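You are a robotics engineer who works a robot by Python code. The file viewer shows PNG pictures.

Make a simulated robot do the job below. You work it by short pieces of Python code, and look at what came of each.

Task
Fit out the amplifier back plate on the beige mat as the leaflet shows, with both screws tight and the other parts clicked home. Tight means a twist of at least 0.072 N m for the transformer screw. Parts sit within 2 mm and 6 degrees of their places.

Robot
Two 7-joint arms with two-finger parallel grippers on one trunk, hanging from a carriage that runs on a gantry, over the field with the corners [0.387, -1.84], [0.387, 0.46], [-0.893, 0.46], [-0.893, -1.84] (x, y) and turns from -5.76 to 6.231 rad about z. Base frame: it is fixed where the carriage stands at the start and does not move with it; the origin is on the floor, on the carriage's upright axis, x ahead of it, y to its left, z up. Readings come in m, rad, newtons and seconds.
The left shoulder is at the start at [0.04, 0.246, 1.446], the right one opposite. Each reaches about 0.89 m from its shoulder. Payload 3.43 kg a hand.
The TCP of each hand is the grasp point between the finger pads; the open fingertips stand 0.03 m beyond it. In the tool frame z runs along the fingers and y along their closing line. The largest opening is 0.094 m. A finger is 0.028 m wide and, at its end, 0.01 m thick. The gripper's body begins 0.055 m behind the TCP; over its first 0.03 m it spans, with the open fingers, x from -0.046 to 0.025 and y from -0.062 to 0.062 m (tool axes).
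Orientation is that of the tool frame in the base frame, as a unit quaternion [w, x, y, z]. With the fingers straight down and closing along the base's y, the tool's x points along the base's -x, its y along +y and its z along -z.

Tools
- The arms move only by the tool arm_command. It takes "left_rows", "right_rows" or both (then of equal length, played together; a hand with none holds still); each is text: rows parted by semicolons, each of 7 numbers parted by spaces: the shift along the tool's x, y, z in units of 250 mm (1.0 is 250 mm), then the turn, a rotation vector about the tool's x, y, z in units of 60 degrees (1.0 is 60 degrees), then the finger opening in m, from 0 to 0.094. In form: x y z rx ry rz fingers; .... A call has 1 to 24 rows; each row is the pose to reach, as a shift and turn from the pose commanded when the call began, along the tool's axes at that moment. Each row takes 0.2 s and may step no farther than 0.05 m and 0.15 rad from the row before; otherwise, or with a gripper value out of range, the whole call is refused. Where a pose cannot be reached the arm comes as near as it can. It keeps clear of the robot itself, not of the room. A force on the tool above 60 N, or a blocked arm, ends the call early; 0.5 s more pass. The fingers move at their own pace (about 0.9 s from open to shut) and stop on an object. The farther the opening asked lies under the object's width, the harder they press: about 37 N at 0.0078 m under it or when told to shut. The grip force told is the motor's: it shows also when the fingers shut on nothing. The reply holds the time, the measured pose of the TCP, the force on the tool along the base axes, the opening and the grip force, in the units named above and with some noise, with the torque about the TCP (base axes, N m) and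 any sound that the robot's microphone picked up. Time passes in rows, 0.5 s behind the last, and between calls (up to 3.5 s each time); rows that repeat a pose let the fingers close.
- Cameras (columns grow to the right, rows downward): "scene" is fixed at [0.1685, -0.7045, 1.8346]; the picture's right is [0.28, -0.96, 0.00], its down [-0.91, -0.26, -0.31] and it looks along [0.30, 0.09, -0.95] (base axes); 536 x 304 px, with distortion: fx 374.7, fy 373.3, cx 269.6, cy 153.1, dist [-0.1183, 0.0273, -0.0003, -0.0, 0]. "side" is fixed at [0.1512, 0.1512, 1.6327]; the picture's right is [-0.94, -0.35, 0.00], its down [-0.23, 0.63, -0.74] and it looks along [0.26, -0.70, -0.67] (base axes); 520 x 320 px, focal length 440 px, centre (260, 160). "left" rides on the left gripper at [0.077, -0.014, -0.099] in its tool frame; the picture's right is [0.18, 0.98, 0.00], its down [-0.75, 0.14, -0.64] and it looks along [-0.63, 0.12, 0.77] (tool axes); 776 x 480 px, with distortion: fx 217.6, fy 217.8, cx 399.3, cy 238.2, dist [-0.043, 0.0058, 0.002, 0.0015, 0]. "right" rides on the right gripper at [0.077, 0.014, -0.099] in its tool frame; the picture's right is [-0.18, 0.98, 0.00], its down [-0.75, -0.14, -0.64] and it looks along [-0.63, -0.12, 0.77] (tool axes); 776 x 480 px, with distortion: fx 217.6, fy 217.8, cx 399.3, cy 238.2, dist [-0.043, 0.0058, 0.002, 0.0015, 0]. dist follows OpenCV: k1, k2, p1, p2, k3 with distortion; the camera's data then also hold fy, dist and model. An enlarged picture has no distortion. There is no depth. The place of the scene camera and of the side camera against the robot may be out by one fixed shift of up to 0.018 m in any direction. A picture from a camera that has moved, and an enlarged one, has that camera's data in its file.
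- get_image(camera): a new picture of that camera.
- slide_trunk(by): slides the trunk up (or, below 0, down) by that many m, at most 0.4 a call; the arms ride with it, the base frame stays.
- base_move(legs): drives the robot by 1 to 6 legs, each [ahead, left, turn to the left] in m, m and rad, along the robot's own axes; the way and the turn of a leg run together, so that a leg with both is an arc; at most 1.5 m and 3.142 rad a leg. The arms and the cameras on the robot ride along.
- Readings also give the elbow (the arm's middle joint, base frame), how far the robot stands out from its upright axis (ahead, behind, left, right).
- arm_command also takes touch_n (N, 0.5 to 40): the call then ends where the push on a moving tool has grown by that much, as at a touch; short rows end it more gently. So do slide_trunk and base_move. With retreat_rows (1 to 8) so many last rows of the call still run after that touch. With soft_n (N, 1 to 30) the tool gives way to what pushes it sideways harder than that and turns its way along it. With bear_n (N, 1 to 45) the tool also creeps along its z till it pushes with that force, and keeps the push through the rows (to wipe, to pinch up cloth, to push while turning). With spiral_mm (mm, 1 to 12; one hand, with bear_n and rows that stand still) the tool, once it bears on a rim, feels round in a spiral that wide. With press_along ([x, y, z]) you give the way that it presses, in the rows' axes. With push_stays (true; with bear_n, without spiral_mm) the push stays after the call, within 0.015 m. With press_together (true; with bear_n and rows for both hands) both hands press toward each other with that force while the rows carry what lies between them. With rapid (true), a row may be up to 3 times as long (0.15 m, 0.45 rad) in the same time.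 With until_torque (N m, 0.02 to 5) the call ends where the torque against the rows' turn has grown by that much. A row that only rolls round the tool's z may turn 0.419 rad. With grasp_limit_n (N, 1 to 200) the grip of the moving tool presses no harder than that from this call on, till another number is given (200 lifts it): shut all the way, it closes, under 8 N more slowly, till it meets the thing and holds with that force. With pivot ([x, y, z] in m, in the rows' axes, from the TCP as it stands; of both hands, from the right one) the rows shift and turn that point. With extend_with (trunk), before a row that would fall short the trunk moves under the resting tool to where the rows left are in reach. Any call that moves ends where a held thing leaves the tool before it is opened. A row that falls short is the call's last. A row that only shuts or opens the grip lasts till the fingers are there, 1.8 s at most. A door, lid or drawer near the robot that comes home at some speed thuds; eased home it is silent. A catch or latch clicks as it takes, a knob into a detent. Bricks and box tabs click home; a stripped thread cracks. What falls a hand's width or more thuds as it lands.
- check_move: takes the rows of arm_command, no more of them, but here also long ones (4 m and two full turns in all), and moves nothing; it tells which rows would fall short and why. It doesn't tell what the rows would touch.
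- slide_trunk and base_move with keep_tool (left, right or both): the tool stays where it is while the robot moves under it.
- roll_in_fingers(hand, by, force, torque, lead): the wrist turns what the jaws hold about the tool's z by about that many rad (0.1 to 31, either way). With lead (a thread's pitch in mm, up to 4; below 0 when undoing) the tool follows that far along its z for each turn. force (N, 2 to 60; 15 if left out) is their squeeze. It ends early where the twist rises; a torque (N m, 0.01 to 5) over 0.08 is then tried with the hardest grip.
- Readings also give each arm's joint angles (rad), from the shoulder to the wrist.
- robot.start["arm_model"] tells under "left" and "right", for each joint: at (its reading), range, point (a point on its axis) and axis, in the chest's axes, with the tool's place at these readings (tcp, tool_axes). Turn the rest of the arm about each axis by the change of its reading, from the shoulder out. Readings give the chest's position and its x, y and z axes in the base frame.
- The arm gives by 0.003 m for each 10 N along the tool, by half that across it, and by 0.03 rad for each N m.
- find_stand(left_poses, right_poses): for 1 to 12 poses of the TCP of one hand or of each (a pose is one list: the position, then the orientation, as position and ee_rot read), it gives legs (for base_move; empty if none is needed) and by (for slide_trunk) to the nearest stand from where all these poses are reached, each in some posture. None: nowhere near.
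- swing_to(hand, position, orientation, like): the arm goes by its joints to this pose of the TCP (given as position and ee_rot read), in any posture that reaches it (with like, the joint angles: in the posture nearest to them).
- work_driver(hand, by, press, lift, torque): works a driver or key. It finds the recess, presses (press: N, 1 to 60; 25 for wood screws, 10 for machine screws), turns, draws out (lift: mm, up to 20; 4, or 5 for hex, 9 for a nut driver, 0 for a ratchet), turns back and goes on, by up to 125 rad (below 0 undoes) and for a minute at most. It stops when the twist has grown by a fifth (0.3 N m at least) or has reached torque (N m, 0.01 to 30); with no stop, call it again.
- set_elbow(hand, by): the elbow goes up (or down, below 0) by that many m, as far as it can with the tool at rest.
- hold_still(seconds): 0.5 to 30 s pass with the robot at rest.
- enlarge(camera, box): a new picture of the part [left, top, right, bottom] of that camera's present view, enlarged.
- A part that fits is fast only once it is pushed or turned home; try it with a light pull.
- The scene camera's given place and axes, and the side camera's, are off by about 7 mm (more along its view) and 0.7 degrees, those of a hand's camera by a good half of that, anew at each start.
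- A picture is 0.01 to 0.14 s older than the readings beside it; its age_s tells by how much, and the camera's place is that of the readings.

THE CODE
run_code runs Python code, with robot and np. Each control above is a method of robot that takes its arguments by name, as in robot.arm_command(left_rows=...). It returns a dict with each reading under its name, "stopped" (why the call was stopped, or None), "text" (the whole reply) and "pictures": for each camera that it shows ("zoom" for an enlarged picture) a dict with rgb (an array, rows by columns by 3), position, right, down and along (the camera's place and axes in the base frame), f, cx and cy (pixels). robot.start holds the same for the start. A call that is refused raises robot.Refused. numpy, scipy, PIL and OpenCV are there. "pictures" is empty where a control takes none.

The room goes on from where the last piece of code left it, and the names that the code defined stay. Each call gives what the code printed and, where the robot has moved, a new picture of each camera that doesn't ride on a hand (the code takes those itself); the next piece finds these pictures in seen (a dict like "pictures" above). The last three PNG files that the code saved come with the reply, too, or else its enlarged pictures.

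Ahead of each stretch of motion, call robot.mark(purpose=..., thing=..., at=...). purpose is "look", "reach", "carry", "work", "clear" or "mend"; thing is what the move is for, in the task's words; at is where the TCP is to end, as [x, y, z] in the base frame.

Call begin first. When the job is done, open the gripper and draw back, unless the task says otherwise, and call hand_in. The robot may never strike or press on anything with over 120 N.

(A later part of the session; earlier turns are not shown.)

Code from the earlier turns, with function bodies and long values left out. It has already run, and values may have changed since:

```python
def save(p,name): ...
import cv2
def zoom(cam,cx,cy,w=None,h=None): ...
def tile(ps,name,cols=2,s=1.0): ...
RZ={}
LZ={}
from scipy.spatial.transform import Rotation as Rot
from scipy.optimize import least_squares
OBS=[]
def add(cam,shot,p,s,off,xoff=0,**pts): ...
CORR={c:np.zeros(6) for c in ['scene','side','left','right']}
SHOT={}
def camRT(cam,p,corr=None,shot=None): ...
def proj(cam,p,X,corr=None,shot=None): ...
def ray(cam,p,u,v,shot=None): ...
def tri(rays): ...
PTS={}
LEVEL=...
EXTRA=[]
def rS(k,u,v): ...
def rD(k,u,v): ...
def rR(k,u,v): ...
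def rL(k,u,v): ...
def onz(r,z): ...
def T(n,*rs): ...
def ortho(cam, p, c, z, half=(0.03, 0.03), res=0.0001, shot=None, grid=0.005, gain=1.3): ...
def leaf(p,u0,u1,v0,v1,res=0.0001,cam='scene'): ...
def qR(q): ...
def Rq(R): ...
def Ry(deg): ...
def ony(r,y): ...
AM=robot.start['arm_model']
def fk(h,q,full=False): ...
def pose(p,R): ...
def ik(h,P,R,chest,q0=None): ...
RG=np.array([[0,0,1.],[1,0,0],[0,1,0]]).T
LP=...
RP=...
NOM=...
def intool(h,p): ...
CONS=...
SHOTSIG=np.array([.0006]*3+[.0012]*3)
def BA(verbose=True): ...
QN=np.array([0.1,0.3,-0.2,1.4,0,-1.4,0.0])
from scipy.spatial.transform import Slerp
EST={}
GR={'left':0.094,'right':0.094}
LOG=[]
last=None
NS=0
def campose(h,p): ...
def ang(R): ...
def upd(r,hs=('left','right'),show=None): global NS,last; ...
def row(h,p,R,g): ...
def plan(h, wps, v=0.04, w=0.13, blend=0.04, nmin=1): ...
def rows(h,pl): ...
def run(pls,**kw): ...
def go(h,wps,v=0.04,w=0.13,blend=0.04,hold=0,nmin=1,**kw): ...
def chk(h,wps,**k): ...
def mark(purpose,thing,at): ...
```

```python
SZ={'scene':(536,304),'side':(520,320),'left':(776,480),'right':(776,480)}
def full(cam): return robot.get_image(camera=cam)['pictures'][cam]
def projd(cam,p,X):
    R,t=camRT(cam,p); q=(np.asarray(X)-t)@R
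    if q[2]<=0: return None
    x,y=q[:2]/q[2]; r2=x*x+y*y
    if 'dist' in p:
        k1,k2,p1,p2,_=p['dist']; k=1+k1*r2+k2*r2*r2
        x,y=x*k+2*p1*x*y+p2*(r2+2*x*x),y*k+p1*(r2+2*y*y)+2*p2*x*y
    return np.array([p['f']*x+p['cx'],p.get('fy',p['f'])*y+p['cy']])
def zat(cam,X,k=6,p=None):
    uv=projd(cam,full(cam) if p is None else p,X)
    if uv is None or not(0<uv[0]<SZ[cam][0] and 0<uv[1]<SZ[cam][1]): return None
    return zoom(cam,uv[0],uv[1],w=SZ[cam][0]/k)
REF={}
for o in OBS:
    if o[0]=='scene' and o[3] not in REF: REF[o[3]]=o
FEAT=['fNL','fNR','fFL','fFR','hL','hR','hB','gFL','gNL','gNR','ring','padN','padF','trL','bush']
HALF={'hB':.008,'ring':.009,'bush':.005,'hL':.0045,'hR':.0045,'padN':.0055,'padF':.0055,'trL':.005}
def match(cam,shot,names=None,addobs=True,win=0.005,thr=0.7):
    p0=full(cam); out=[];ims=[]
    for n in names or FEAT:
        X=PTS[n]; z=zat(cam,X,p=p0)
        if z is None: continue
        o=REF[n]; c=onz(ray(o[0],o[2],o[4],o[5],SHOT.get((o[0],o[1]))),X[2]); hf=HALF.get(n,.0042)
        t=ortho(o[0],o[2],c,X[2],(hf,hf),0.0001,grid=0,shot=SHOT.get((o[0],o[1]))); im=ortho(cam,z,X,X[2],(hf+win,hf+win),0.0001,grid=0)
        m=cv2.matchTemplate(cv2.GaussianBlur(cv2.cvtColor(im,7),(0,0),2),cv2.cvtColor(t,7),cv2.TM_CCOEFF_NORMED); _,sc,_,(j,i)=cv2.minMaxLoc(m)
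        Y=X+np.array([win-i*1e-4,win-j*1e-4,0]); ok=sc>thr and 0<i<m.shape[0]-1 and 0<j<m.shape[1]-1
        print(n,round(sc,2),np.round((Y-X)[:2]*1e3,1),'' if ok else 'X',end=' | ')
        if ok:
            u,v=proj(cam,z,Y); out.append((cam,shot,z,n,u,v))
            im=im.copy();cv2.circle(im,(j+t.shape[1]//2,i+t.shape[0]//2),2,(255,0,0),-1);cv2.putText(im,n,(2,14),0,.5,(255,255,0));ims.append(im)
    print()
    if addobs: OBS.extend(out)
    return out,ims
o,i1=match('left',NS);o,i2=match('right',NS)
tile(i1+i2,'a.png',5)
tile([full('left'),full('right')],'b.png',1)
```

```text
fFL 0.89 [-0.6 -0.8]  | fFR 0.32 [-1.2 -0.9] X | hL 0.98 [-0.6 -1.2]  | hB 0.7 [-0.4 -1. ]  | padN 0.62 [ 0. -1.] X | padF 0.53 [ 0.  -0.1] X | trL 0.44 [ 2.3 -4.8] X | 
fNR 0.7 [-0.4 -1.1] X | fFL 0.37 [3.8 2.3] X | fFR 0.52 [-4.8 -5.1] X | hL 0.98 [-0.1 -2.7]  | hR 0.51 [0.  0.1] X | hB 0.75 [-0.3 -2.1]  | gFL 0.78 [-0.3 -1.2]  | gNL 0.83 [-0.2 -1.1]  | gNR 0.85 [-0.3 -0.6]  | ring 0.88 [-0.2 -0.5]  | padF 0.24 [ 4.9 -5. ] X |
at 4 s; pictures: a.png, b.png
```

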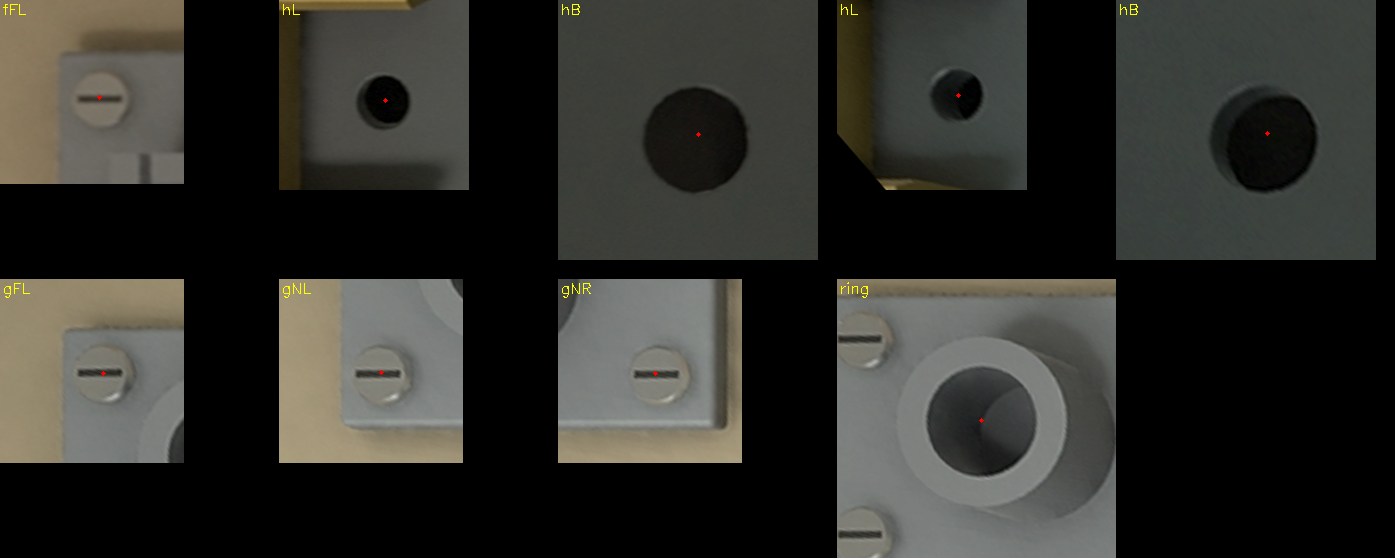

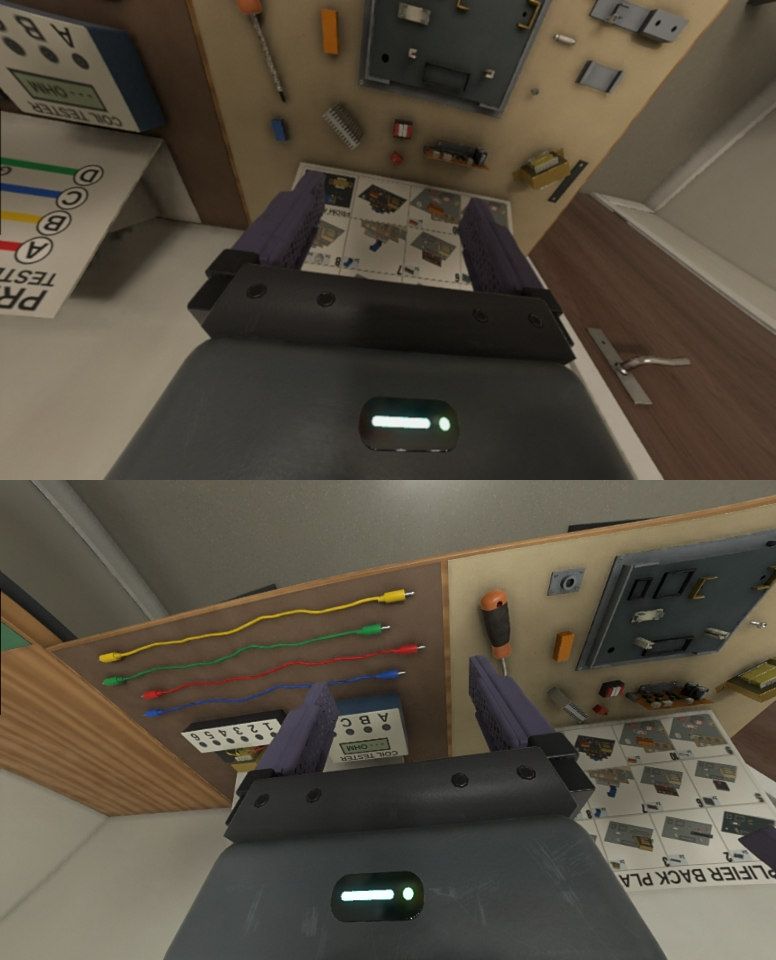

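```python
RAD={'hL':.00265,'hR':.00265,'hB':.00525,'ring':.0055,'padN':.003,'padF':.003,'trL':.00275,'trR':.00275,'bush':.0025}
def circ(im,r,res=1e-4,sig=1.5):
    g=cv2.GaussianBlur(im.astype(np.float32),(0,0),sig); n=int(r/res)+4
    yy,xx=np.mgrid[-n:n+1,-n:n+1]; ring=np.exp(-0.5*((np.hypot(xx,yy)-r/res)/1.0)**2); th=np.arctan2(yy,xx)
    gx=cv2.Sobel(g,cv2.CV_32F,1,0)/8;gy=cv2.Sobel(g,cv2.CV_32F,0,1)/8
    a=(gx*gx-gy*gy).mean(2);b=(2*gx*gy).mean(2);m=(gx*gx+gy*gy).mean(2)+0.6
    k1=(ring*np.cos(2*th)/ring.sum()).astype(np.float32);k2=(ring*np.sin(2*th)/ring.sum()).astype(np.float32)
    w=m**0.15
    s=cv2.filter2D(a/m*w,-1,k1,borderType=cv2.BORDER_CONSTANT)+cv2.filter2D(b/m*w,-1,k2,borderType=cv2.BORDER_CONSTANT)
    _,sc,_,(j,i)=cv2.minMaxLoc(s); return sc,j,i
def slot(im):
    t=np.ones((25,55),np.float32);t[8:17,5:50]=0;t=cv2.GaussianBlur(t,(0,0),1.5)
    m=cv2.matchTemplate(cv2.cvtColor(im,7).astype(np.float32),t,cv2.TM_CCOEFF_NORMED);_,sc,_,(j,i)=cv2.minMaxLoc(m);return sc,j+27,i+12
def detect(cam,z,n,X,win=0.004,shot=None):
    hf=RAD.get(n,.003)+win; im=ortho(cam,z,X,X[2],(hf,hf),1e-4,grid=0,shot=shot)
    sc,j,i=circ(im,RAD[n]) if n in RAD else slot(im)
    Y=X+np.array([hf-i*1e-4,hf-j*1e-4,0]); im=im.copy();cv2.circle(im,(j,i),2,(255,0,0),-1)
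    if n in RAD:
        for a in np.arange(0,6.28,.5236): cv2.circle(im,(int(round(j+RAD[n]*1e4*np.cos(a))),int(round(i+RAD[n]*1e4*np.sin(a)))),1,(0,255,0),-1)
    cv2.putText(im,'%s %.2f'%(n,sc),(2,14),0,.45,(255,255,0)); return sc,Y,im
def match(cam,shot,names=None,addobs=True,win=0.004,thr=0.62):
    p0=full(cam); out=[];ims=[]
    for n in names or FEAT:
        X=PTS[n]; z=zat(cam,X,p=p0)
        if z is None: continue
        sc,Y,im=detect(cam,z,n,X,win); ok=sc>(thr if n in RAD else 0.78)
        print(n,round(sc,2),np.round((Y-X)[:2]*1e3,1) if ok else 'X',end=' | ')
        if ok: u,v=proj(cam,z,Y); out.append((cam,shot,z,n,u,v)); ims.append(im)
    print()
    if addobs: OBS.extend(out)
    return out,ims
OBS[:]=[o for o in OBS if o[1]!=1]
o,i1=match('left',NS);o,i2=match('right',NS);o,i3=match('side',NS,['padN','padF','hR','fNR','ring','gNL','gNR','gFL'])
tile(i1+i2+i3,'a.png',7)
BA(['hL','hR','hB','k1','padN','padF'])
```

```text
fFL 0.93 [-0.7 -0.7] | fFR 0.9 [-0.9 -1. ] | hL 1.95 [-0.8 -0.9] | hB 1.77 [-1.  -0.8] | padN 0.93 [-0.5  0.1] | padF 0.88 [-0.4  0.3] | trL 0.73 [ 2.4 -5. ] | 
fNR 0.92 [-0.2 -1.1] | fFL 0.68 X | fFR 0.9 [-1.  -1.6] | hL 1.7 [-0.  -2.6] | hR 0.54 X | hB 1.65 [-1.  -1.8] | gFL 0.91 [-0.1 -0.7] | gNL 0.92 [-0.3 -0.6] | gNR 0.93 [-0.3 -0.6] | ring 2.17 [-0.2 -0.4] | padF 0.07 X | 
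padN 1.08 [0.2 0.2] | padF 0.97 [0.2 0.9] | hR 1.56 [-0.  -0.1] | fNR 0.9 [ 0.  -0.4] | ring 0.33 X | gNL 0.58 X | gNR 0.56 X | gFL 0.29 X | 
rms 1.3963979254291812 [(11.7, 'left', 1, 'trL'), (4.0, 'right', None, 'c_fp'), (3.5, 'right', None, 'c_fm'), (3.2, 'right', 0, 'trL'), (3.2, 'scene', 0, 'trL')]
scene [-0.0042 -0.0036  0.0154 -0.0004 -0.0047  0.0011] [0.0028 0.0027 0.0017 0.0026 0.0026 0.0011]
side [-0.009   0.0058  0.0068  0.0012  0.0018  0.0021] [0.0018 0.0017 0.0014 0.0013 0.0015 0.0014]
left [ 0.0025 -0.0002  0.0021 -0.0071 -0.0036  0.0001] [0.0003 0.0005 0.0016 0.0021 0.0015 0.0011]
right [-0.0003 -0.0007 -0.0012  0.0053  0.0061 -0.0027] [0.0002 0.0005 0.0016 0.0017 0.0013 0.0011]
('left', 0) [ 0.0003  0.0005 -0.0006 -0.0004 -0.0002 -0.0005]
('left', 1) [ 0.0004  0.      0.0006 -0.0001  0.0003 -0.0001]
('right', 0) [-0.0004 -0.0004  0.0004  0.0009 -0.0006  0.0012]
('right', 1) [-0.0004  0.0001 -0.0004 -0.0003  0.0005 -0.0002]
hL [ 0.3806 -0.5217  0.7967] [0.001  0.0004 0.0015]
hR [ 0.3808 -0.5976  0.7967] [0.001  0.0005 0.0015]
hB [ 0.461  -0.6854  0.7966] [0.001  0.0004 0.0015]
k1 [ 0.3901 -0.3475  0.7804] [0.001  0.0005 0.0016]
padN [ 0.5391 -0.2998  0.7834] [0.0011 0.0005 0.0016]
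padF [ 0.6149 -0.3053  0.7836] [0.0011 0.0005 0.0016]
at 4 s; pictures: a.png
```

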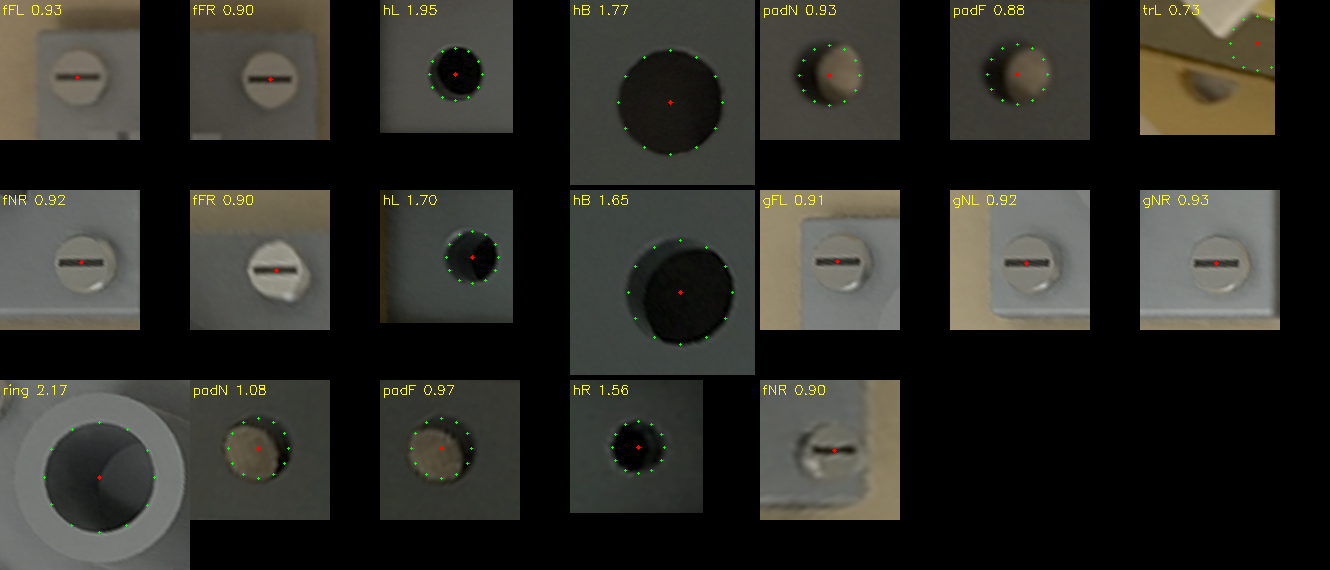

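```python
OBS[:]=[o for o in OBS if not(o[1]==1 and o[3]=='trL')]
RAD['padN']=RAD['padF']=.00325
go('left',[((0.577,-0.3025,0.915),Ry(-4.2),0.034),((0.577,-0.3025,0.824),None,None)],blend=0.05)
o,i1=match('left',NS)
tile(i1,'a.png',7)
z=zat('left',(0.57,-0.3025,0.783),3.5);tile([z,zat('side',(0.577,-0.3025,0.79))],'b.png',1,1.5)
```

```text
left p [ 0.5761 -0.302   0.8227] cam [ 0.1 -0.3  1. ] fk [1.1 0.2 0.3] ang [-4.24 -0.1   0.35] [-4.27 -0.12  0.22] [-4.26 -0.12  0.29]
   F [0.7, -0.3, 0.1] T [-0.01, -0.01, 0.0] w 0.0346 0.0 q [0.291, 0.058, 0.082, 1.031, -0.11, -1.326, -0.079]
shot 2 t 6.7 stopped None chest [0.0743, -0.6069, 1.446] {"left joints allow a turn about the tool's z of": [5.411, -5.76]} []
padN 1.23 [ 0.  -0.5] | padF 1.27 [-0.3 -0.9] | trL 1.54 [-1.   0.6] |
at 7 s; pictures: scene, side, a.png, b.png
```

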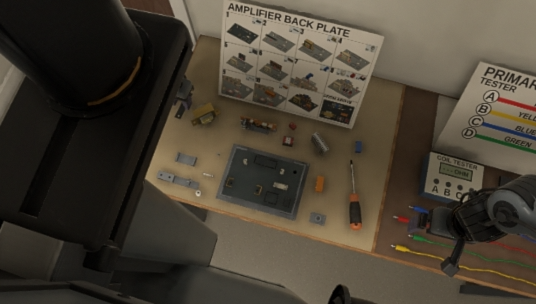

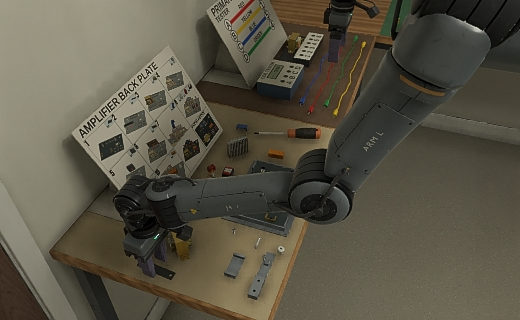

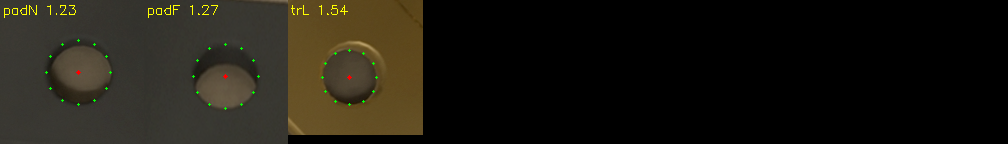

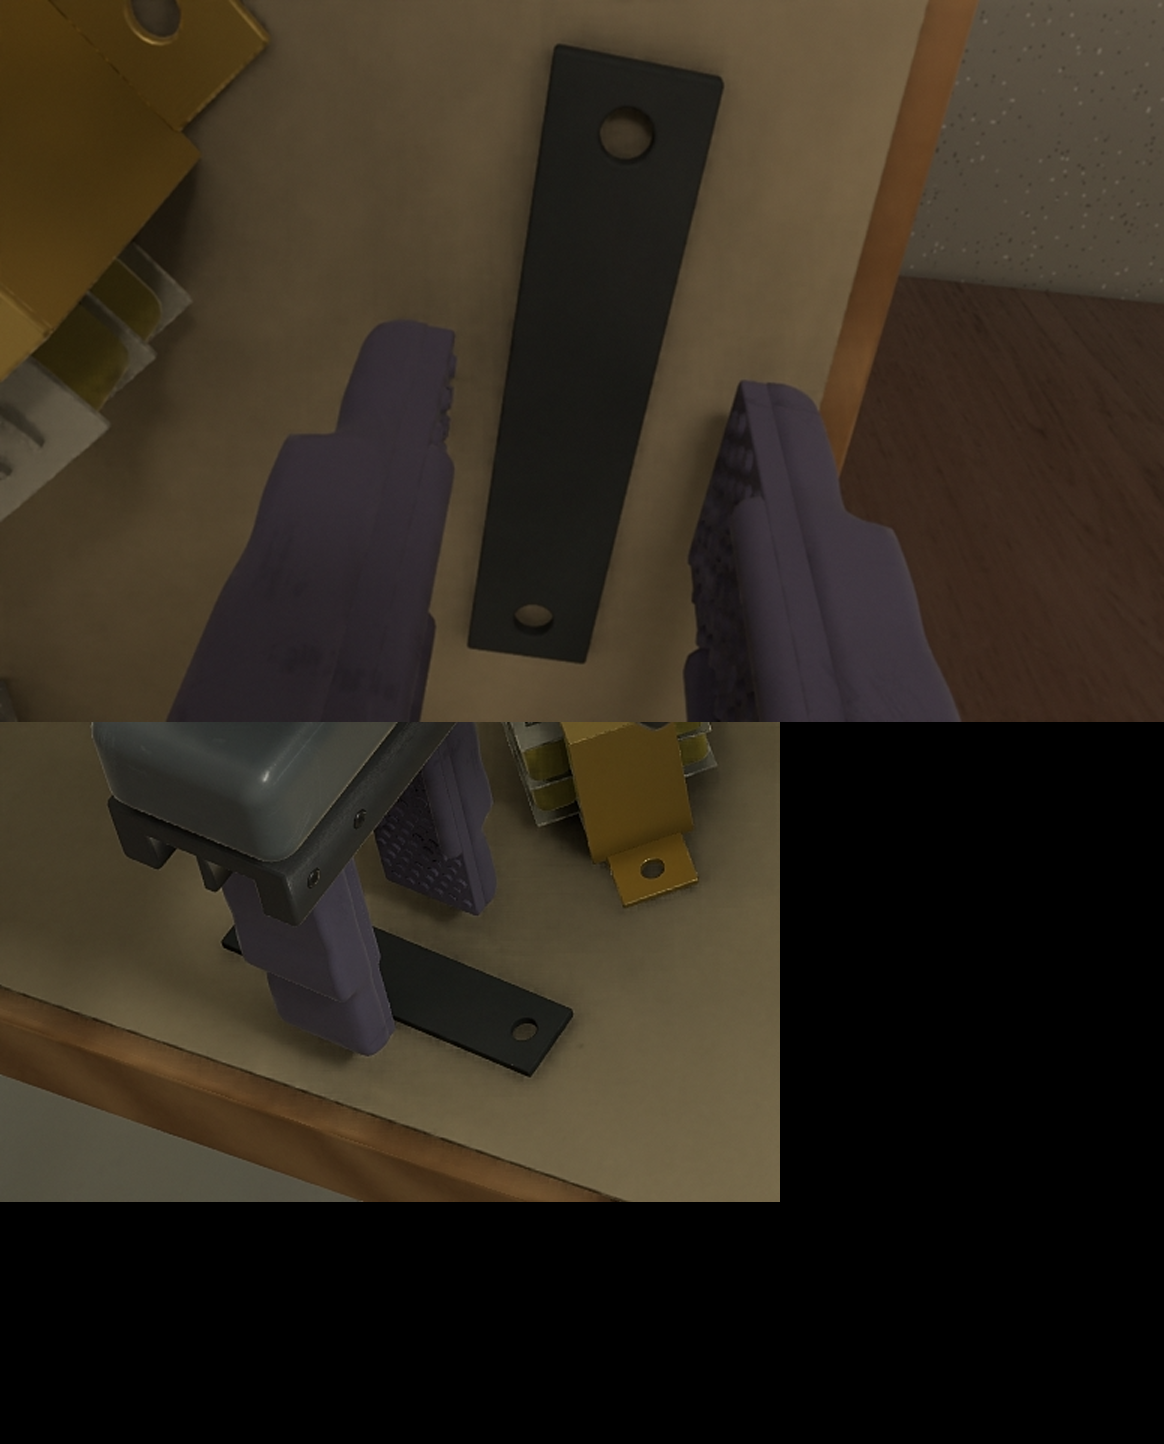

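```python
RAD['trL']=RAD['trR']=.00325
OBS[:]=[o for o in OBS if not(o[1]==2 and o[3]=='trL')]
o,i1=match('left',NS,['trL'])
BA(['hL','hR','hB','k1','padN','padF','trL'])
def down(h,xy,R,z_fast,z_end,step=0.0008,g=None,vf=0.004,**kw):
    g=GR[h] if g is None else g
    pl=plan(h,[((xy[0],xy[1],z_fast),R,g)],v=vf) if z_fast is not None else []
    z0=z_fast if z_fast is not None else EST[h][0][2]
    n=max(1,int(np.ceil((z0-z_end)/step)))
    pl+=[(np.array([xy[0],xy[1],z]),R,g) for z in np.linspace(z0,z_end,n+1)[1:]]
    return run({h:pl},**kw)
c=(PTS['padN']+PTS['padF'])/2; d=PTS['padF']-PTS['padN']; yaw=np.degrees(np.arctan2(d[1],d[0]));print(c,yaw)
down('left',c,Ry(yaw),0.8135,0.807,0.0007,touch_n=2.5)
```

```text
trL 1.31 [-0.4  0.1] | 
rms 0.7108471733335041 [(4.0, 'right', None, 'c_fp'), (3.6, 'right', None, 'c_fm'), (2.1, 'left', None, 'c_fp'), (1.8, 'left', None, 'c_fm'), (1.4, 'side', 1, 'padF')]
scene [-0.0041 -0.0047  0.0153 -0.0015 -0.0046  0.0013] [0.0027 0.0026 0.0017 0.0025 0.0025 0.001 ]
side [-0.0091  0.0065  0.0072  0.0018  0.0019  0.0023] [0.0018 0.0017 0.0014 0.0013 0.0015 0.0013]
left [ 0.0026 -0.0002  0.0021 -0.0071 -0.0042  0.0001] [0.0002 0.0005 0.0016 0.0018 0.0014 0.0011]
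right [-0.0003 -0.0007 -0.0012  0.0052  0.0058 -0.0027] [0.0002 0.0005 0.0016 0.0017 0.0012 0.001 ]
('left', 0) [ 0.0001  0.0004 -0.0004 -0.0005 -0.     -0.0005]
('left', 1) [ 0.0003  0.      0.0008  0.0001 -0.0002  0.    ]
('left', 2) [ 0.0003  0.0002 -0.0003 -0.0002  0.0003 -0.    ]
('right', 0) [-0.0005 -0.0005  0.0005  0.0008 -0.0005  0.0012]
('right', 1) [-0.0005  0.0001 -0.0003 -0.0002  0.0003 -0.0002]
hL [ 0.3808 -0.5219  0.7964] [0.0009 0.0004 0.0015]
hR [ 0.3809 -0.5977  0.7965] [0.0009 0.0004 0.0015]
hB [ 0.4611 -0.6856  0.7964] [0.001  0.0004 0.0015]
k1 [ 0.3902 -0.3476  0.7804] [0.0009 0.0004 0.0015]
padN [ 0.5393 -0.3     0.7831] [0.001  0.0004 0.0015]
padF [ 0.6151 -0.3058  0.7832] [0.001  0.0004 0.0015]
trL [ 0.5324 -0.3543  0.7823] [0.001  0.0004 0.0015]
[ 0.5772 -0.3029  0.7832] -4.363625457824269
left p [ 0.5783 -0.3042  0.8104] cam [-0.2 -0.2 -0.1] fk [ 1.2 -0.6 -0.6] ang [-4.13 -0.   -0.11] [-4.19 -0.03 -0.18] [-4.12  0.01 -0.15]
   F [-0.3, -0.4, 0.1] T [0.0, -0.01, 0.0] w 0.0346 0.1 q [0.316, 0.056, 0.08, 0.958, -0.106, -1.276, -0.08]
shot 3 t 9.7 stopped stopped in row 13 (left hand): the force on the tool changed by as much as was asked; the commanded pose now lies on the row's line, as far along as the tool got chest [0.0743, -0.6069, 1.446] {"left joints allow a turn about the tool's z of": [5.411, -5.76], 'stopped in row 13 (left hand)': "the force on the tool changed by as much as was asked; the commanded pose now lies on the row's line, as far along as the tool got"} []
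at 10 s; pictures: scene, side, 119_zoom.png
```

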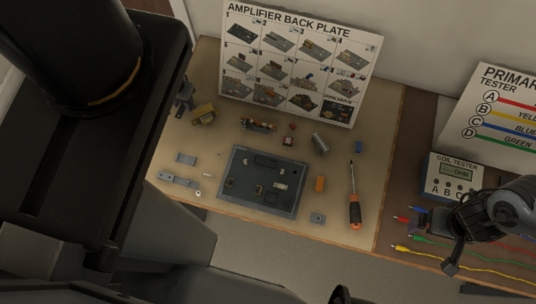

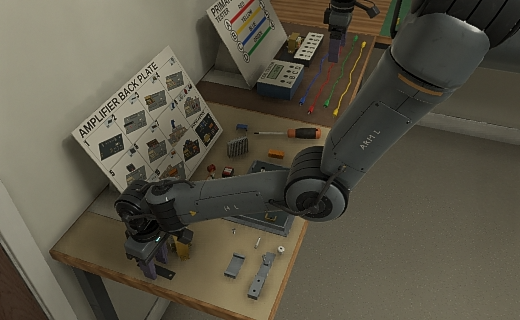

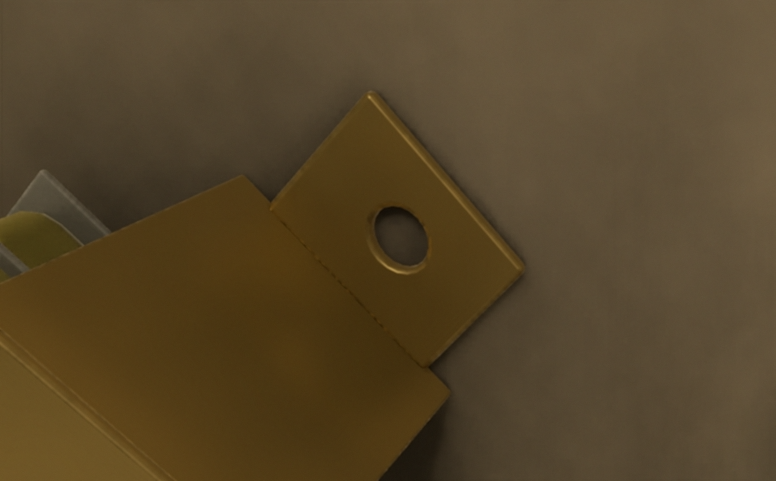

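```python
o,i1=match('left',NS,['padN','padF','trL'])
EXTRA.append(('k1',2,0.7802,0.0004))
def grip(h,g,dp=(0,0,0),n=1,**kw):
    p,R=EST[h]; return run({h:[(p+np.array(dp),R,g)]*n},**kw)
grip('left',0.0,(0,0,0.0002),n=6,grasp_limit_n=15)
z=zat('left',(0.57,-0.3025,0.783),3.5);tile([z,zat('side',(0.577,-0.3025,0.79))],'b.png',2,1)
```

```text
padN 1.25 [0.  0.5] | padF 1.29 [-0.   0.5] | trL 1.32 [0.1 0.5] | 
left p [ 0.5785 -0.3043  0.8106] cam [-0.3 -0.1 -0.1] fk [ 1.6 -0.4 -0.1] ang [-4.13  0.11 -0.12] [-4.19  0.01 -0.16] [-4.13  0.13 -0.13]
   F [-0.1, 0.3, -0.3] T [0.01, 0.03, -0.02] w 0.0192 12.8 q [0.316, 0.056, 0.08, 0.96, -0.106, -1.276, -0.08]
shot 4 t 12.1 stopped None chest [0.0743, -0.6069, 1.446] {'left_mean force': [-0.13, -0.19, 0.1], 'right_mean force': [-0.05, -0.01, 0.06], "left joints allow a turn about the tool's z of": [5.411, -5.76]} []
at 12 s; pictures: scene, side, b.png
```

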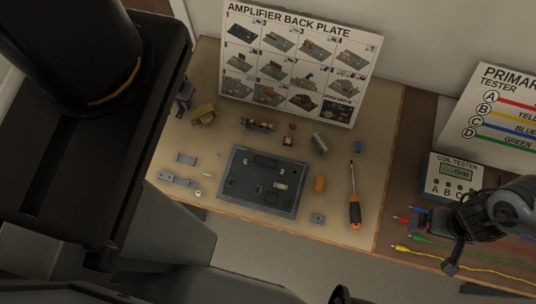

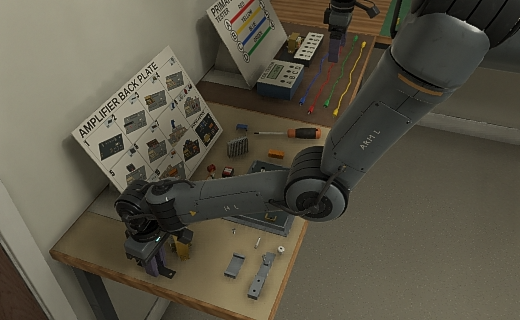

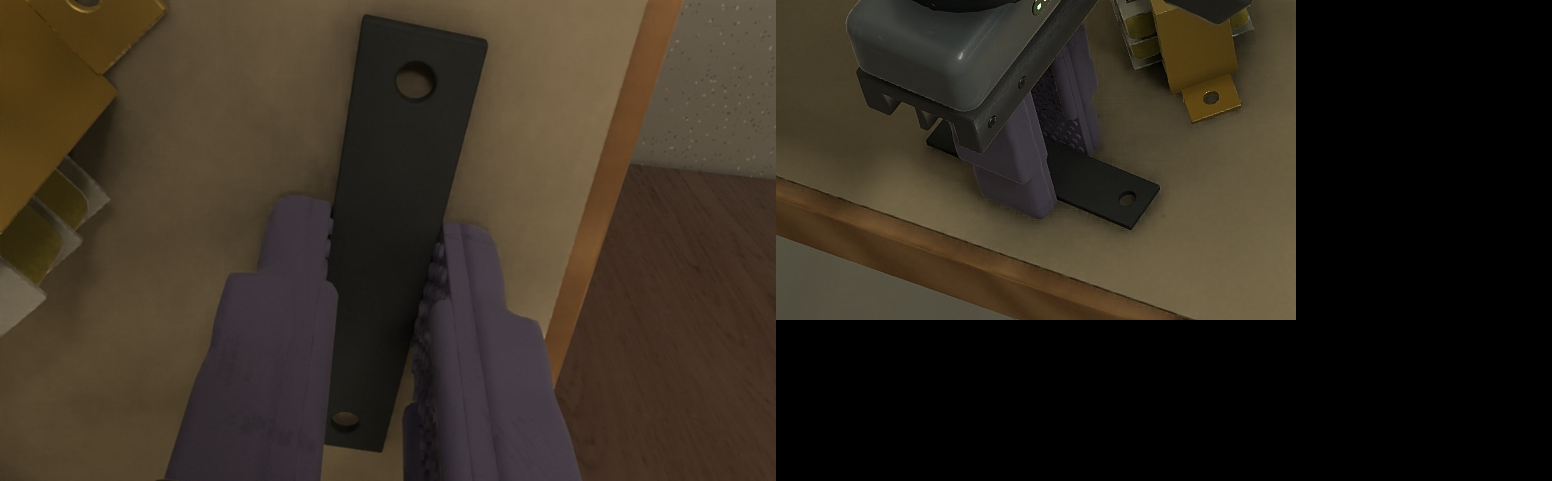

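```python
def totool(h,pic,X): p,R=campose(h,pic); return R.T@(np.asarray(X)-p)
held={}
for n in('padN','padF'):
    z=zat('left',PTS[n]); sc,Y,im=detect('left',z,n,PTS[n]); held[n]=totool('left',z,Y); print(n,sc,held[n])
FEAT=[f for f in FEAT if not f.startswith('pad')]
mark('carry','rubber pad of the transformer',(0.381,-0.5598,0.827))
go('left',[((0.572,-0.304,0.89),None,None),((0.3809,-0.5605,0.89),Ry(-89.85),None),((0.3809,-0.5605,0.840),None,None)],blend=0.03)
o,i1=match('left',NS)
tile(i1,'a.png',7)
z=zat('left',(0.381,-0.55,0.805),3.2);tile([z,zat('side',(0.381,-0.56,0.805))],'b.png',1,1.5)
```

```text
padN 1.2778890132904053 [0.0383 0.0002 0.0274]
padF 1.1775453090667725 [-0.0374 -0.0003  0.0273]
left p [ 0.381  -0.5598  0.8395] cam [-0.5  0.6 -0.4] fk [ 1.3 -0.1 -0.1] ang [-90.16   0.08  -0.08] [-89.97  -0.07  -0.14] [-90.07   0.05  -0.18]
   F [-0.2, 0.7, 0.2] T [-0.03, 0.0, 0.01] w 0.0192 13.4 q [-0.044, 0.126, -0.614, 1.555, -0.56, -1.421, -0.412]
shot 5 t 15.7 stopped None chest [0.0743, -0.6068, 1.446] {"left joints allow a turn about the tool's z of": [4.538, -3.316]} []
fNL 0.8 [-0.1  1.1] | fNR 0.46 X | fFL 0.84 [-1.2  1.3] | fFR 0.31 X | hL 0.69 [ 1.9 -3.2] | hR 0.22 X | hB 0.02 X | gFL 0.62 X | gNL 0.51 X | gNR 0.47 X | ring 0.04 X |
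at 16 s; pictures: scene, side, a.png, b.png
```

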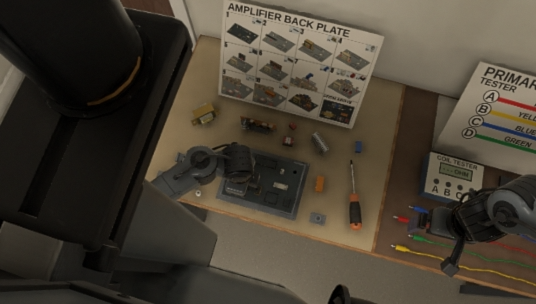

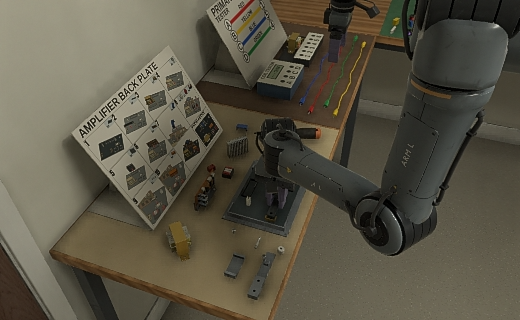

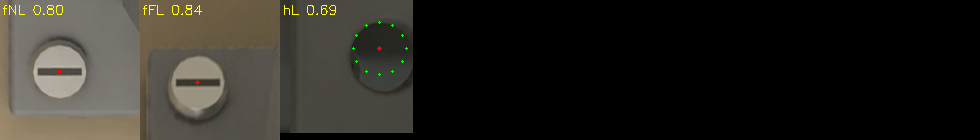

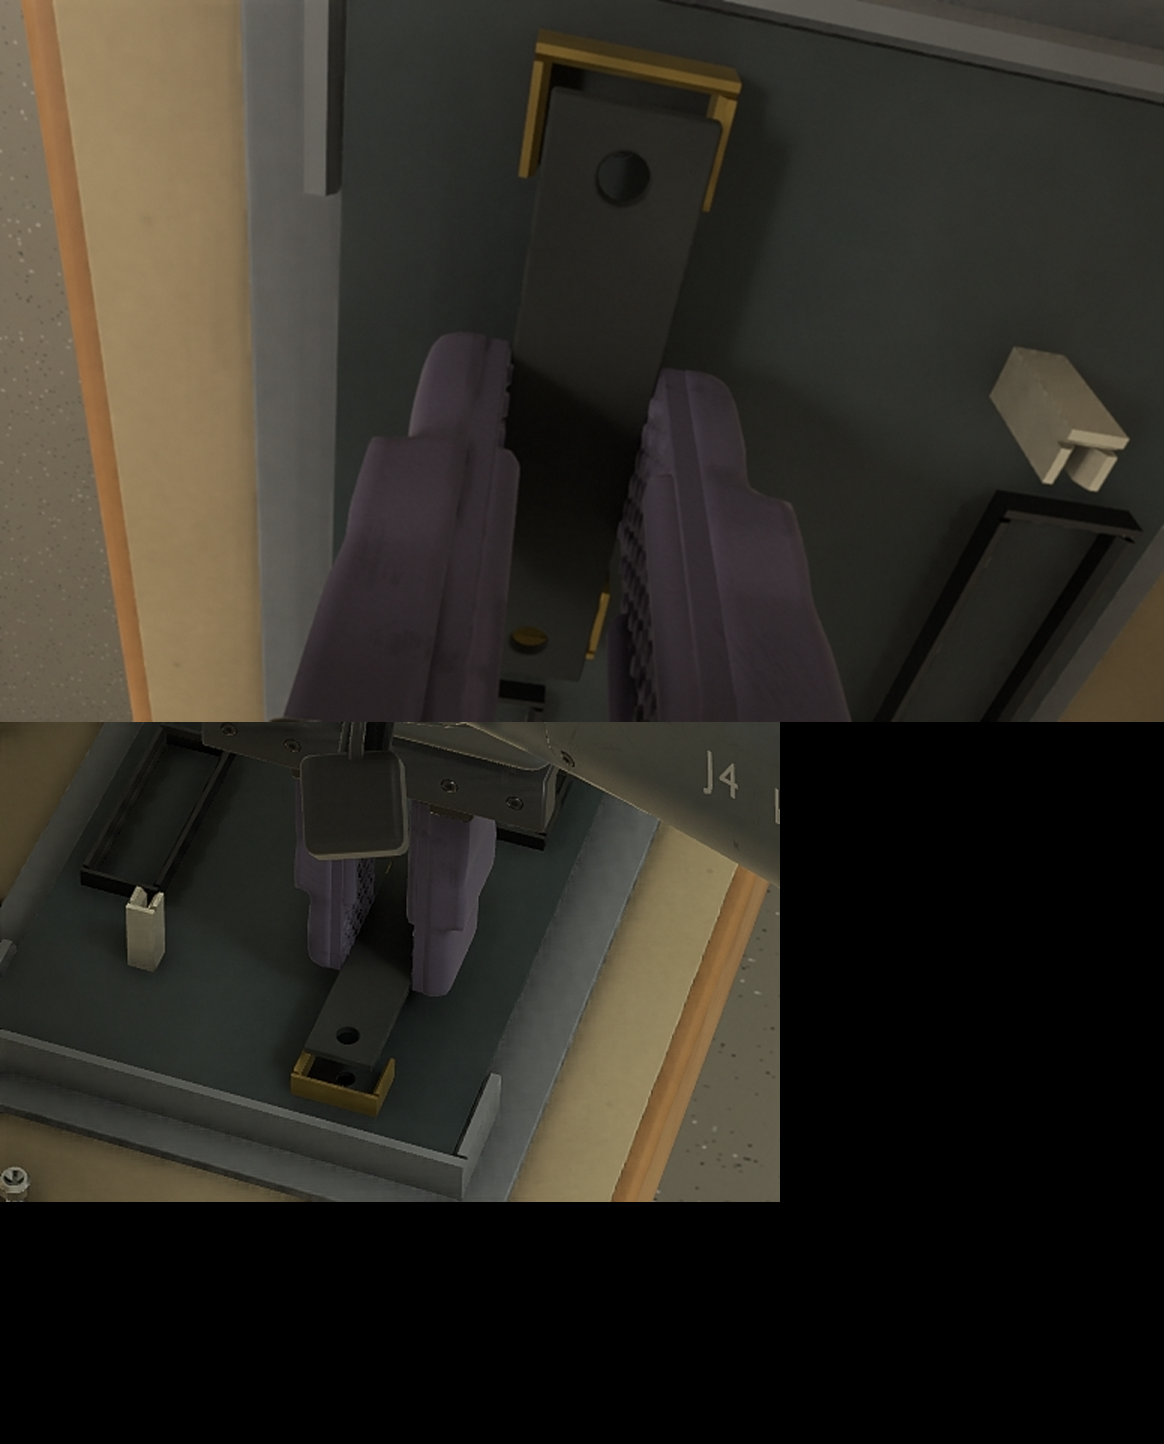

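```python
def drop(shot,*names,cam=None): OBS[:]=[o for o in OBS if not(o[1]==shot and o[3] in names and cam in(None,o[0]))]
drop(5,'hL')
BA(['hL','hR','hB','k1'])
def sh(h): return SHOT.get((h,NS))
def toolnow(h):
    # tool pose in the fitted world, from this shot's camera pose
    pic=full(h); R,t=camRT(h,pic,None,sh(h)); Rn,tn=camRT(h,NOM[h]); Rt=R@Rn.T; return t-Rt@tn,Rt
p,R=toolnow('left');print(p,ang(R)); rs=[];ims=[]
for n in('padN','padF'):
    X=p+R@held[n];print(n,X); rs=[]
    for cam in('left','side','right'):
        z=zat(cam,X)
        if z is None: continue
        sc,Y,im=detect(cam,z,n,X,shot=sh(cam));ims.append(im);print(cam,round(sc,2),(Y-X)*1e3)
tile(ims,'a.png',6)
```

```text
rms 0.6915311261026809 [(3.9, 'right', None, 'c_fp'), (3.6, 'right', None, 'c_fm'), (1.9, 'left', None, 'c_fp'), (1.7, 'left', None, 'c_fm'), (1.4, 'side', 1, 'padF')]
scene [-0.0039 -0.0045  0.0155 -0.0012 -0.005   0.0013] [0.0027 0.0026 0.0009 0.0024 0.0025 0.001 ]
side [-0.0094  0.0066  0.007   0.0016  0.002   0.0022] [0.0017 0.0015 0.0009 0.0013 0.0015 0.0012]
left [ 0.0025 -0.0001  0.0022 -0.0069 -0.0038  0.0007] [0.0002 0.0004 0.0005 0.0017 0.0013 0.001 ]
right [-0.0003 -0.0006 -0.0011  0.0054  0.0059 -0.0027] [0.0002 0.0004 0.0006 0.0016 0.0012 0.001 ]
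('left', 0) [ 0.0002  0.0005 -0.0004 -0.0005  0.0001 -0.0007]
('left', 1) [ 0.0004 -0.0001  0.001   0.0002 -0.0001 -0.0002]
('left', 2) [ 0.0006  0.0001 -0.0002 -0.0001  0.0006 -0.0002]
('left', 3) [-0.0002 -0.0002 -0.0001 -0.0001 -0.0002  0.0003]
('left', 5) [ 0.0001  0.0009 -0.     -0.0004 -0.0001  0.0006]
('right', 0) [-0.0003 -0.0006  0.0004  0.0009 -0.0003  0.0013]
('right', 1) [-0.0003 -0.     -0.0003 -0.0002  0.0003 -0.0002]
hL [ 0.3808 -0.5216  0.7962] [0.0004 0.0003 0.0004]
hR [ 0.381  -0.5975  0.7963] [0.0004 0.0004 0.0005]
hB [ 0.4611 -0.6854  0.7962] [0.0005 0.0003 0.0005]
k1 [ 0.3902 -0.3473  0.7801] [0.0004 0.0003 0.0004]
[ 0.3808 -0.5599  0.8397] [-89.99  -0.05  -0.16]
padN [ 0.3809 -0.5217  0.8122]
left 1.45 [-0.35 -0.15  0.  ]
side 1.49 [ 0.25 -1.55  0.  ]
padF [ 0.3805 -0.5974  0.8126]
left 1.4 [-0.05 -0.15  0.  ]
side 0.29 [3.55 4.45 0.  ]
right 1.56 [ 0.35 -0.35  0.  ]
at 16 s; pictures: a.png
```

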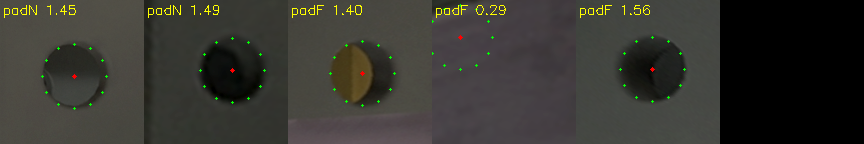

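```python
p,R=EST['left']
down('left',p+[0.0002,0.0002,0],R,0.829,0.8235,0.0007,vf=0.003,touch_n=2.5)
z=zat('left',(0.381,-0.55,0.80),3.2);tile([z,zat('right',(0.381,-0.58,0.80))],'b.png',1,1.5)
```

```text
left p [ 0.3795 -0.5588  0.8251] cam [ 2.2 -0.4  0.7] fk [ 2.4 -0.5  0.6] ang [-90.16   0.24  -0.24] [-90.01   0.07  -0.19] [-90.05   0.05  -0.16]
   F [-0.2, -0.6, -0.2] T [-0.03, 0.01, 0.02] w 0.0192 13.7 q [-0.024, 0.14, -0.646, 1.51, -0.538, -1.377, -0.405]
shot 6 t 18.6 stopped stopped in row 12 (left hand): the force on the tool changed by as much as was asked; the commanded pose now lies on the row's line, as far along as the tool got chest [0.0743, -0.6069, 1.446] {"left joints allow a turn about the tool's z of": [4.538, -2.967], 'stopped in row 12 (left hand)': "the force on the tool changed by as much as was asked; the commanded pose now lies on the row's line, as far along as the tool got"} []
at 19 s; pictures: scene, side, b.png
```

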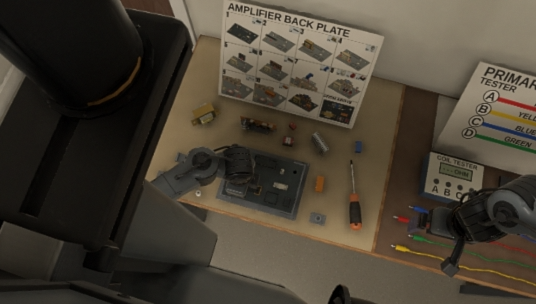

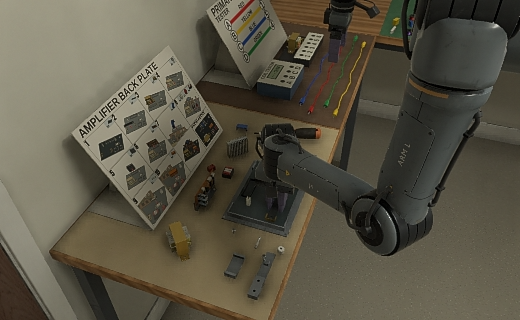

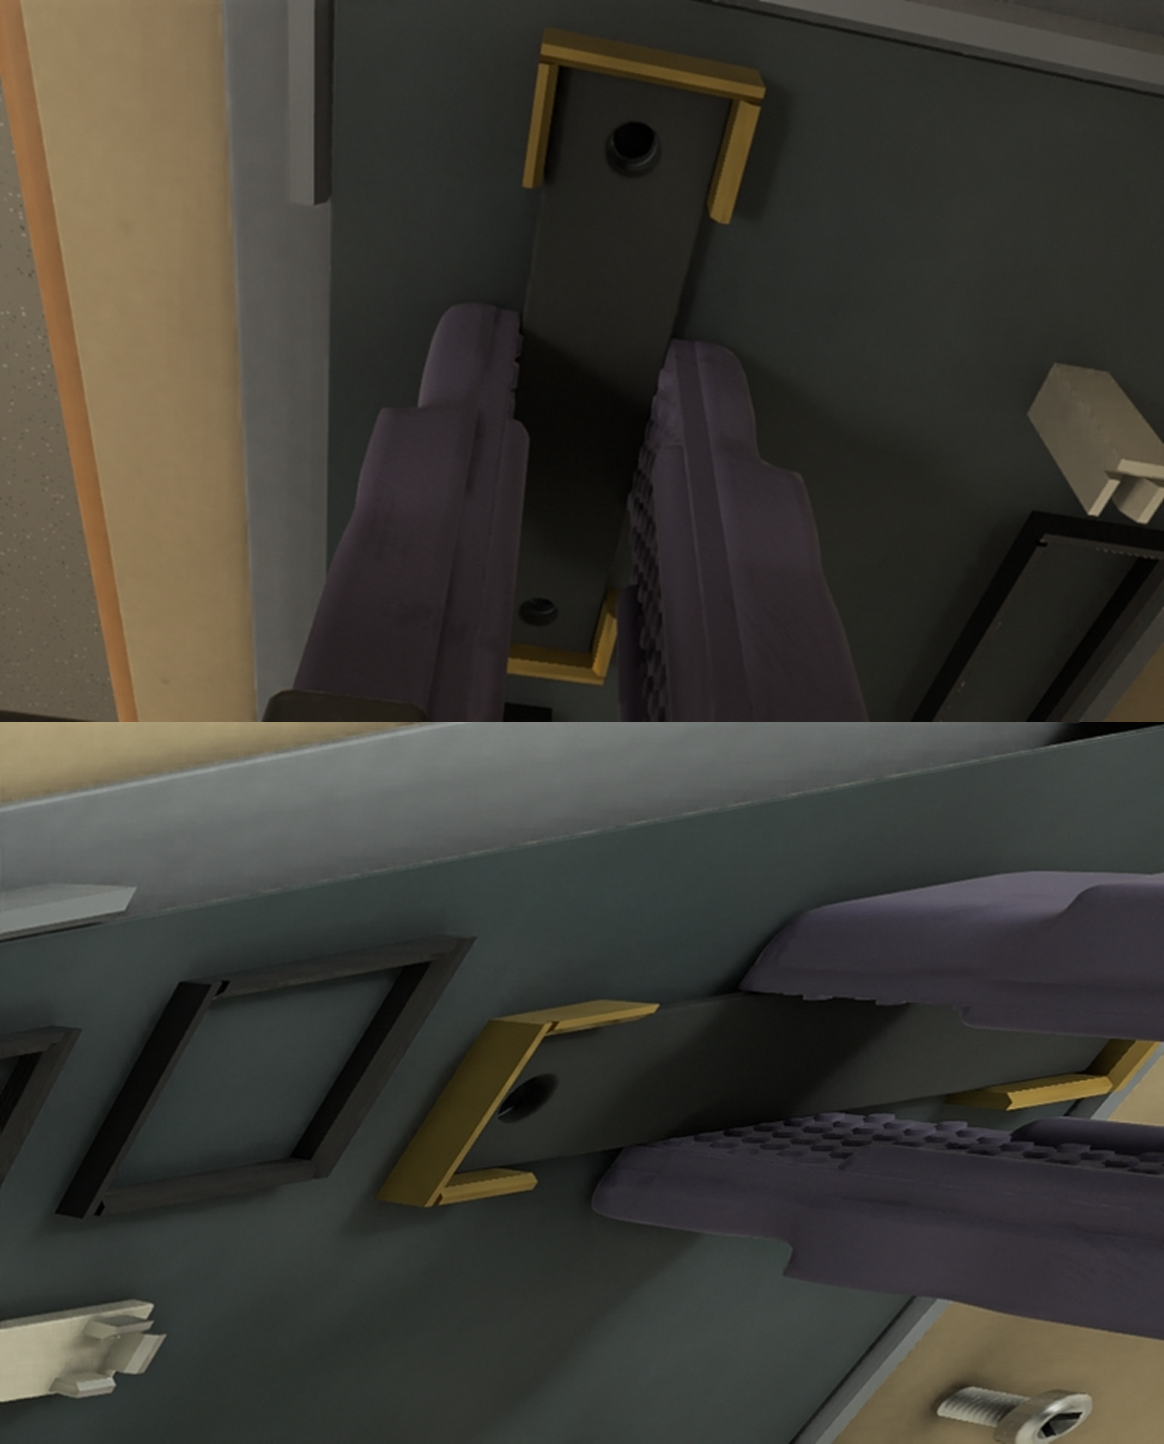

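```python
FKB={'left':[np.array([1.3,-.2,-.1])*1e-3]*3,'right':[np.array([0.2,0.2,-.5])*1e-3]}
def upd(r,hs=('left','right'),show=None):
    global last,NS
    last=r;NS+=1;LOG.append({k:v for k,v in r.items() if k!='pictures'})
    for h in hs:
        p1=np.array(r[h+'_position']);R1=qR(r[h+'_ee_rot'])
        pic=full(h); p2,R2=campose(h,pic)
        p3,R3=fk(h,r[h+'_joint angles']);C=np.array(r['chest axes']).T;p3=C@p3+np.array(r['chest position']);R3=C@R3
        b=np.mean(FKB[h][-8:],0); pe=(p1+p2+2*(p3-b))/4; FKB[h].append(p3-(p1+p2)/2)
        EST[h]=(pe,Rot.from_matrix([R1,R2,R3]).mean().as_matrix())
        if show is None or h in show:
            print(h,'est',pe,ang(EST[h][1]),'tcp',np.round((p1-pe)*1e3,1),'cam',np.round((p2-pe)*1e3,1),'fk',np.round((p3-pe)*1e3,1))
            print('   F',r[h+'_wrist_force'],r.get(h+'_mean force',''),'T',r[h+'_wrist_torque'],'w',r[h+'_grip_width'],r[h+'_grip_force'],'q',r[h+'_joint angles'])
    known=('time','trunk travel left (down, up)','robot x, y, heading','stands out','chest position','chest axes')
    extra=[l for l in r['text'].split('\n') if l.split(':')[0] not in known and l.split(':')[0].split('_',1)[-1] not in('position','ee_rot','wrist_force','wrist_torque','grip_width','grip_force','joint angles','elbow','mean force')]
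    print('shot',NS,'t',r['time'],'chest',r['chest position'],extra, '' if not r['stopped'] or any(r['stopped'] in e for e in extra) else r['stopped'])
ct=np.mean([PTS[n] for n in('tA','tB','tC','tD')],0); d=PTS['tA']+PTS['tD']-PTS['tB']-PTS['tC']; yt=np.degrees(np.arctan2(d[1],d[0]))-90;print(ct,yt)
p,R=EST['left']
mark('clear','rubber pad of the transformer',p+[0,0,0.03])
grip('left',0.032,(0,0,0.0003),n=2)
mark('reach','transformer',(ct[0],ct[1],0.838))
go('left',[((p[0],p[1],0.895),None,0.078),((ct[0],ct[1],0.895),Ry(yt),None),((ct[0],ct[1],0.839),None,None)],blend=0.025)
o,i1=match('left',NS,['trL','fFL'])
z=zat('left',(ct[0],ct[1],0.80),2.5);tile([z,zat('scene',(0.381,-0.56,0.80)),zat('side',(0.381,-0.56,0.80))]+i1,'b.png',2,1)
```

```text
[ 0.5586 -0.3813  0.8295] 43.47942533877304
left est [ 0.3794 -0.559   0.8271] [-90.09   0.08  -0.17] tcp [1.1 0.4 2. ] cam [ 0.3  0.5 -0.5] fk [ 0.6 -0.6 -0.8]
   F [-0.2, -0.3, -0.3]  T [0.0, -0.01, 0.01] w 0.0322 0.1 q [-0.028, 0.14, -0.646, 1.515, -0.539, -1.381, -0.405]
shot 7 t 19.6 chest [0.0743, -0.6069, 1.446] ["left joints allow a turn about the tool's z of: [4.538, -2.967]"] 
left est [ 0.5584 -0.3814  0.8393] [43.41 -0.03  0.03] tcp [0.1 0.8 0.3] cam [-0.1 -0.2  0. ] fk [ 1.  -0.7 -0.6]
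   F [0.3, 1.3, -0.9]  T [0.0, 0.03, -0.02] w 0.0784 0.1 q [0.209, -0.056, -0.058, 1.187, 0.25, -1.395, 0.564]
shot 8 t 24.5 chest [0.0742, -0.6069, 1.446] ["left joints allow a turn about the tool's z of: [6.283, -1.222]"] 
trL 0.47 X |
at 24 s; pictures: scene, side, b.png
```

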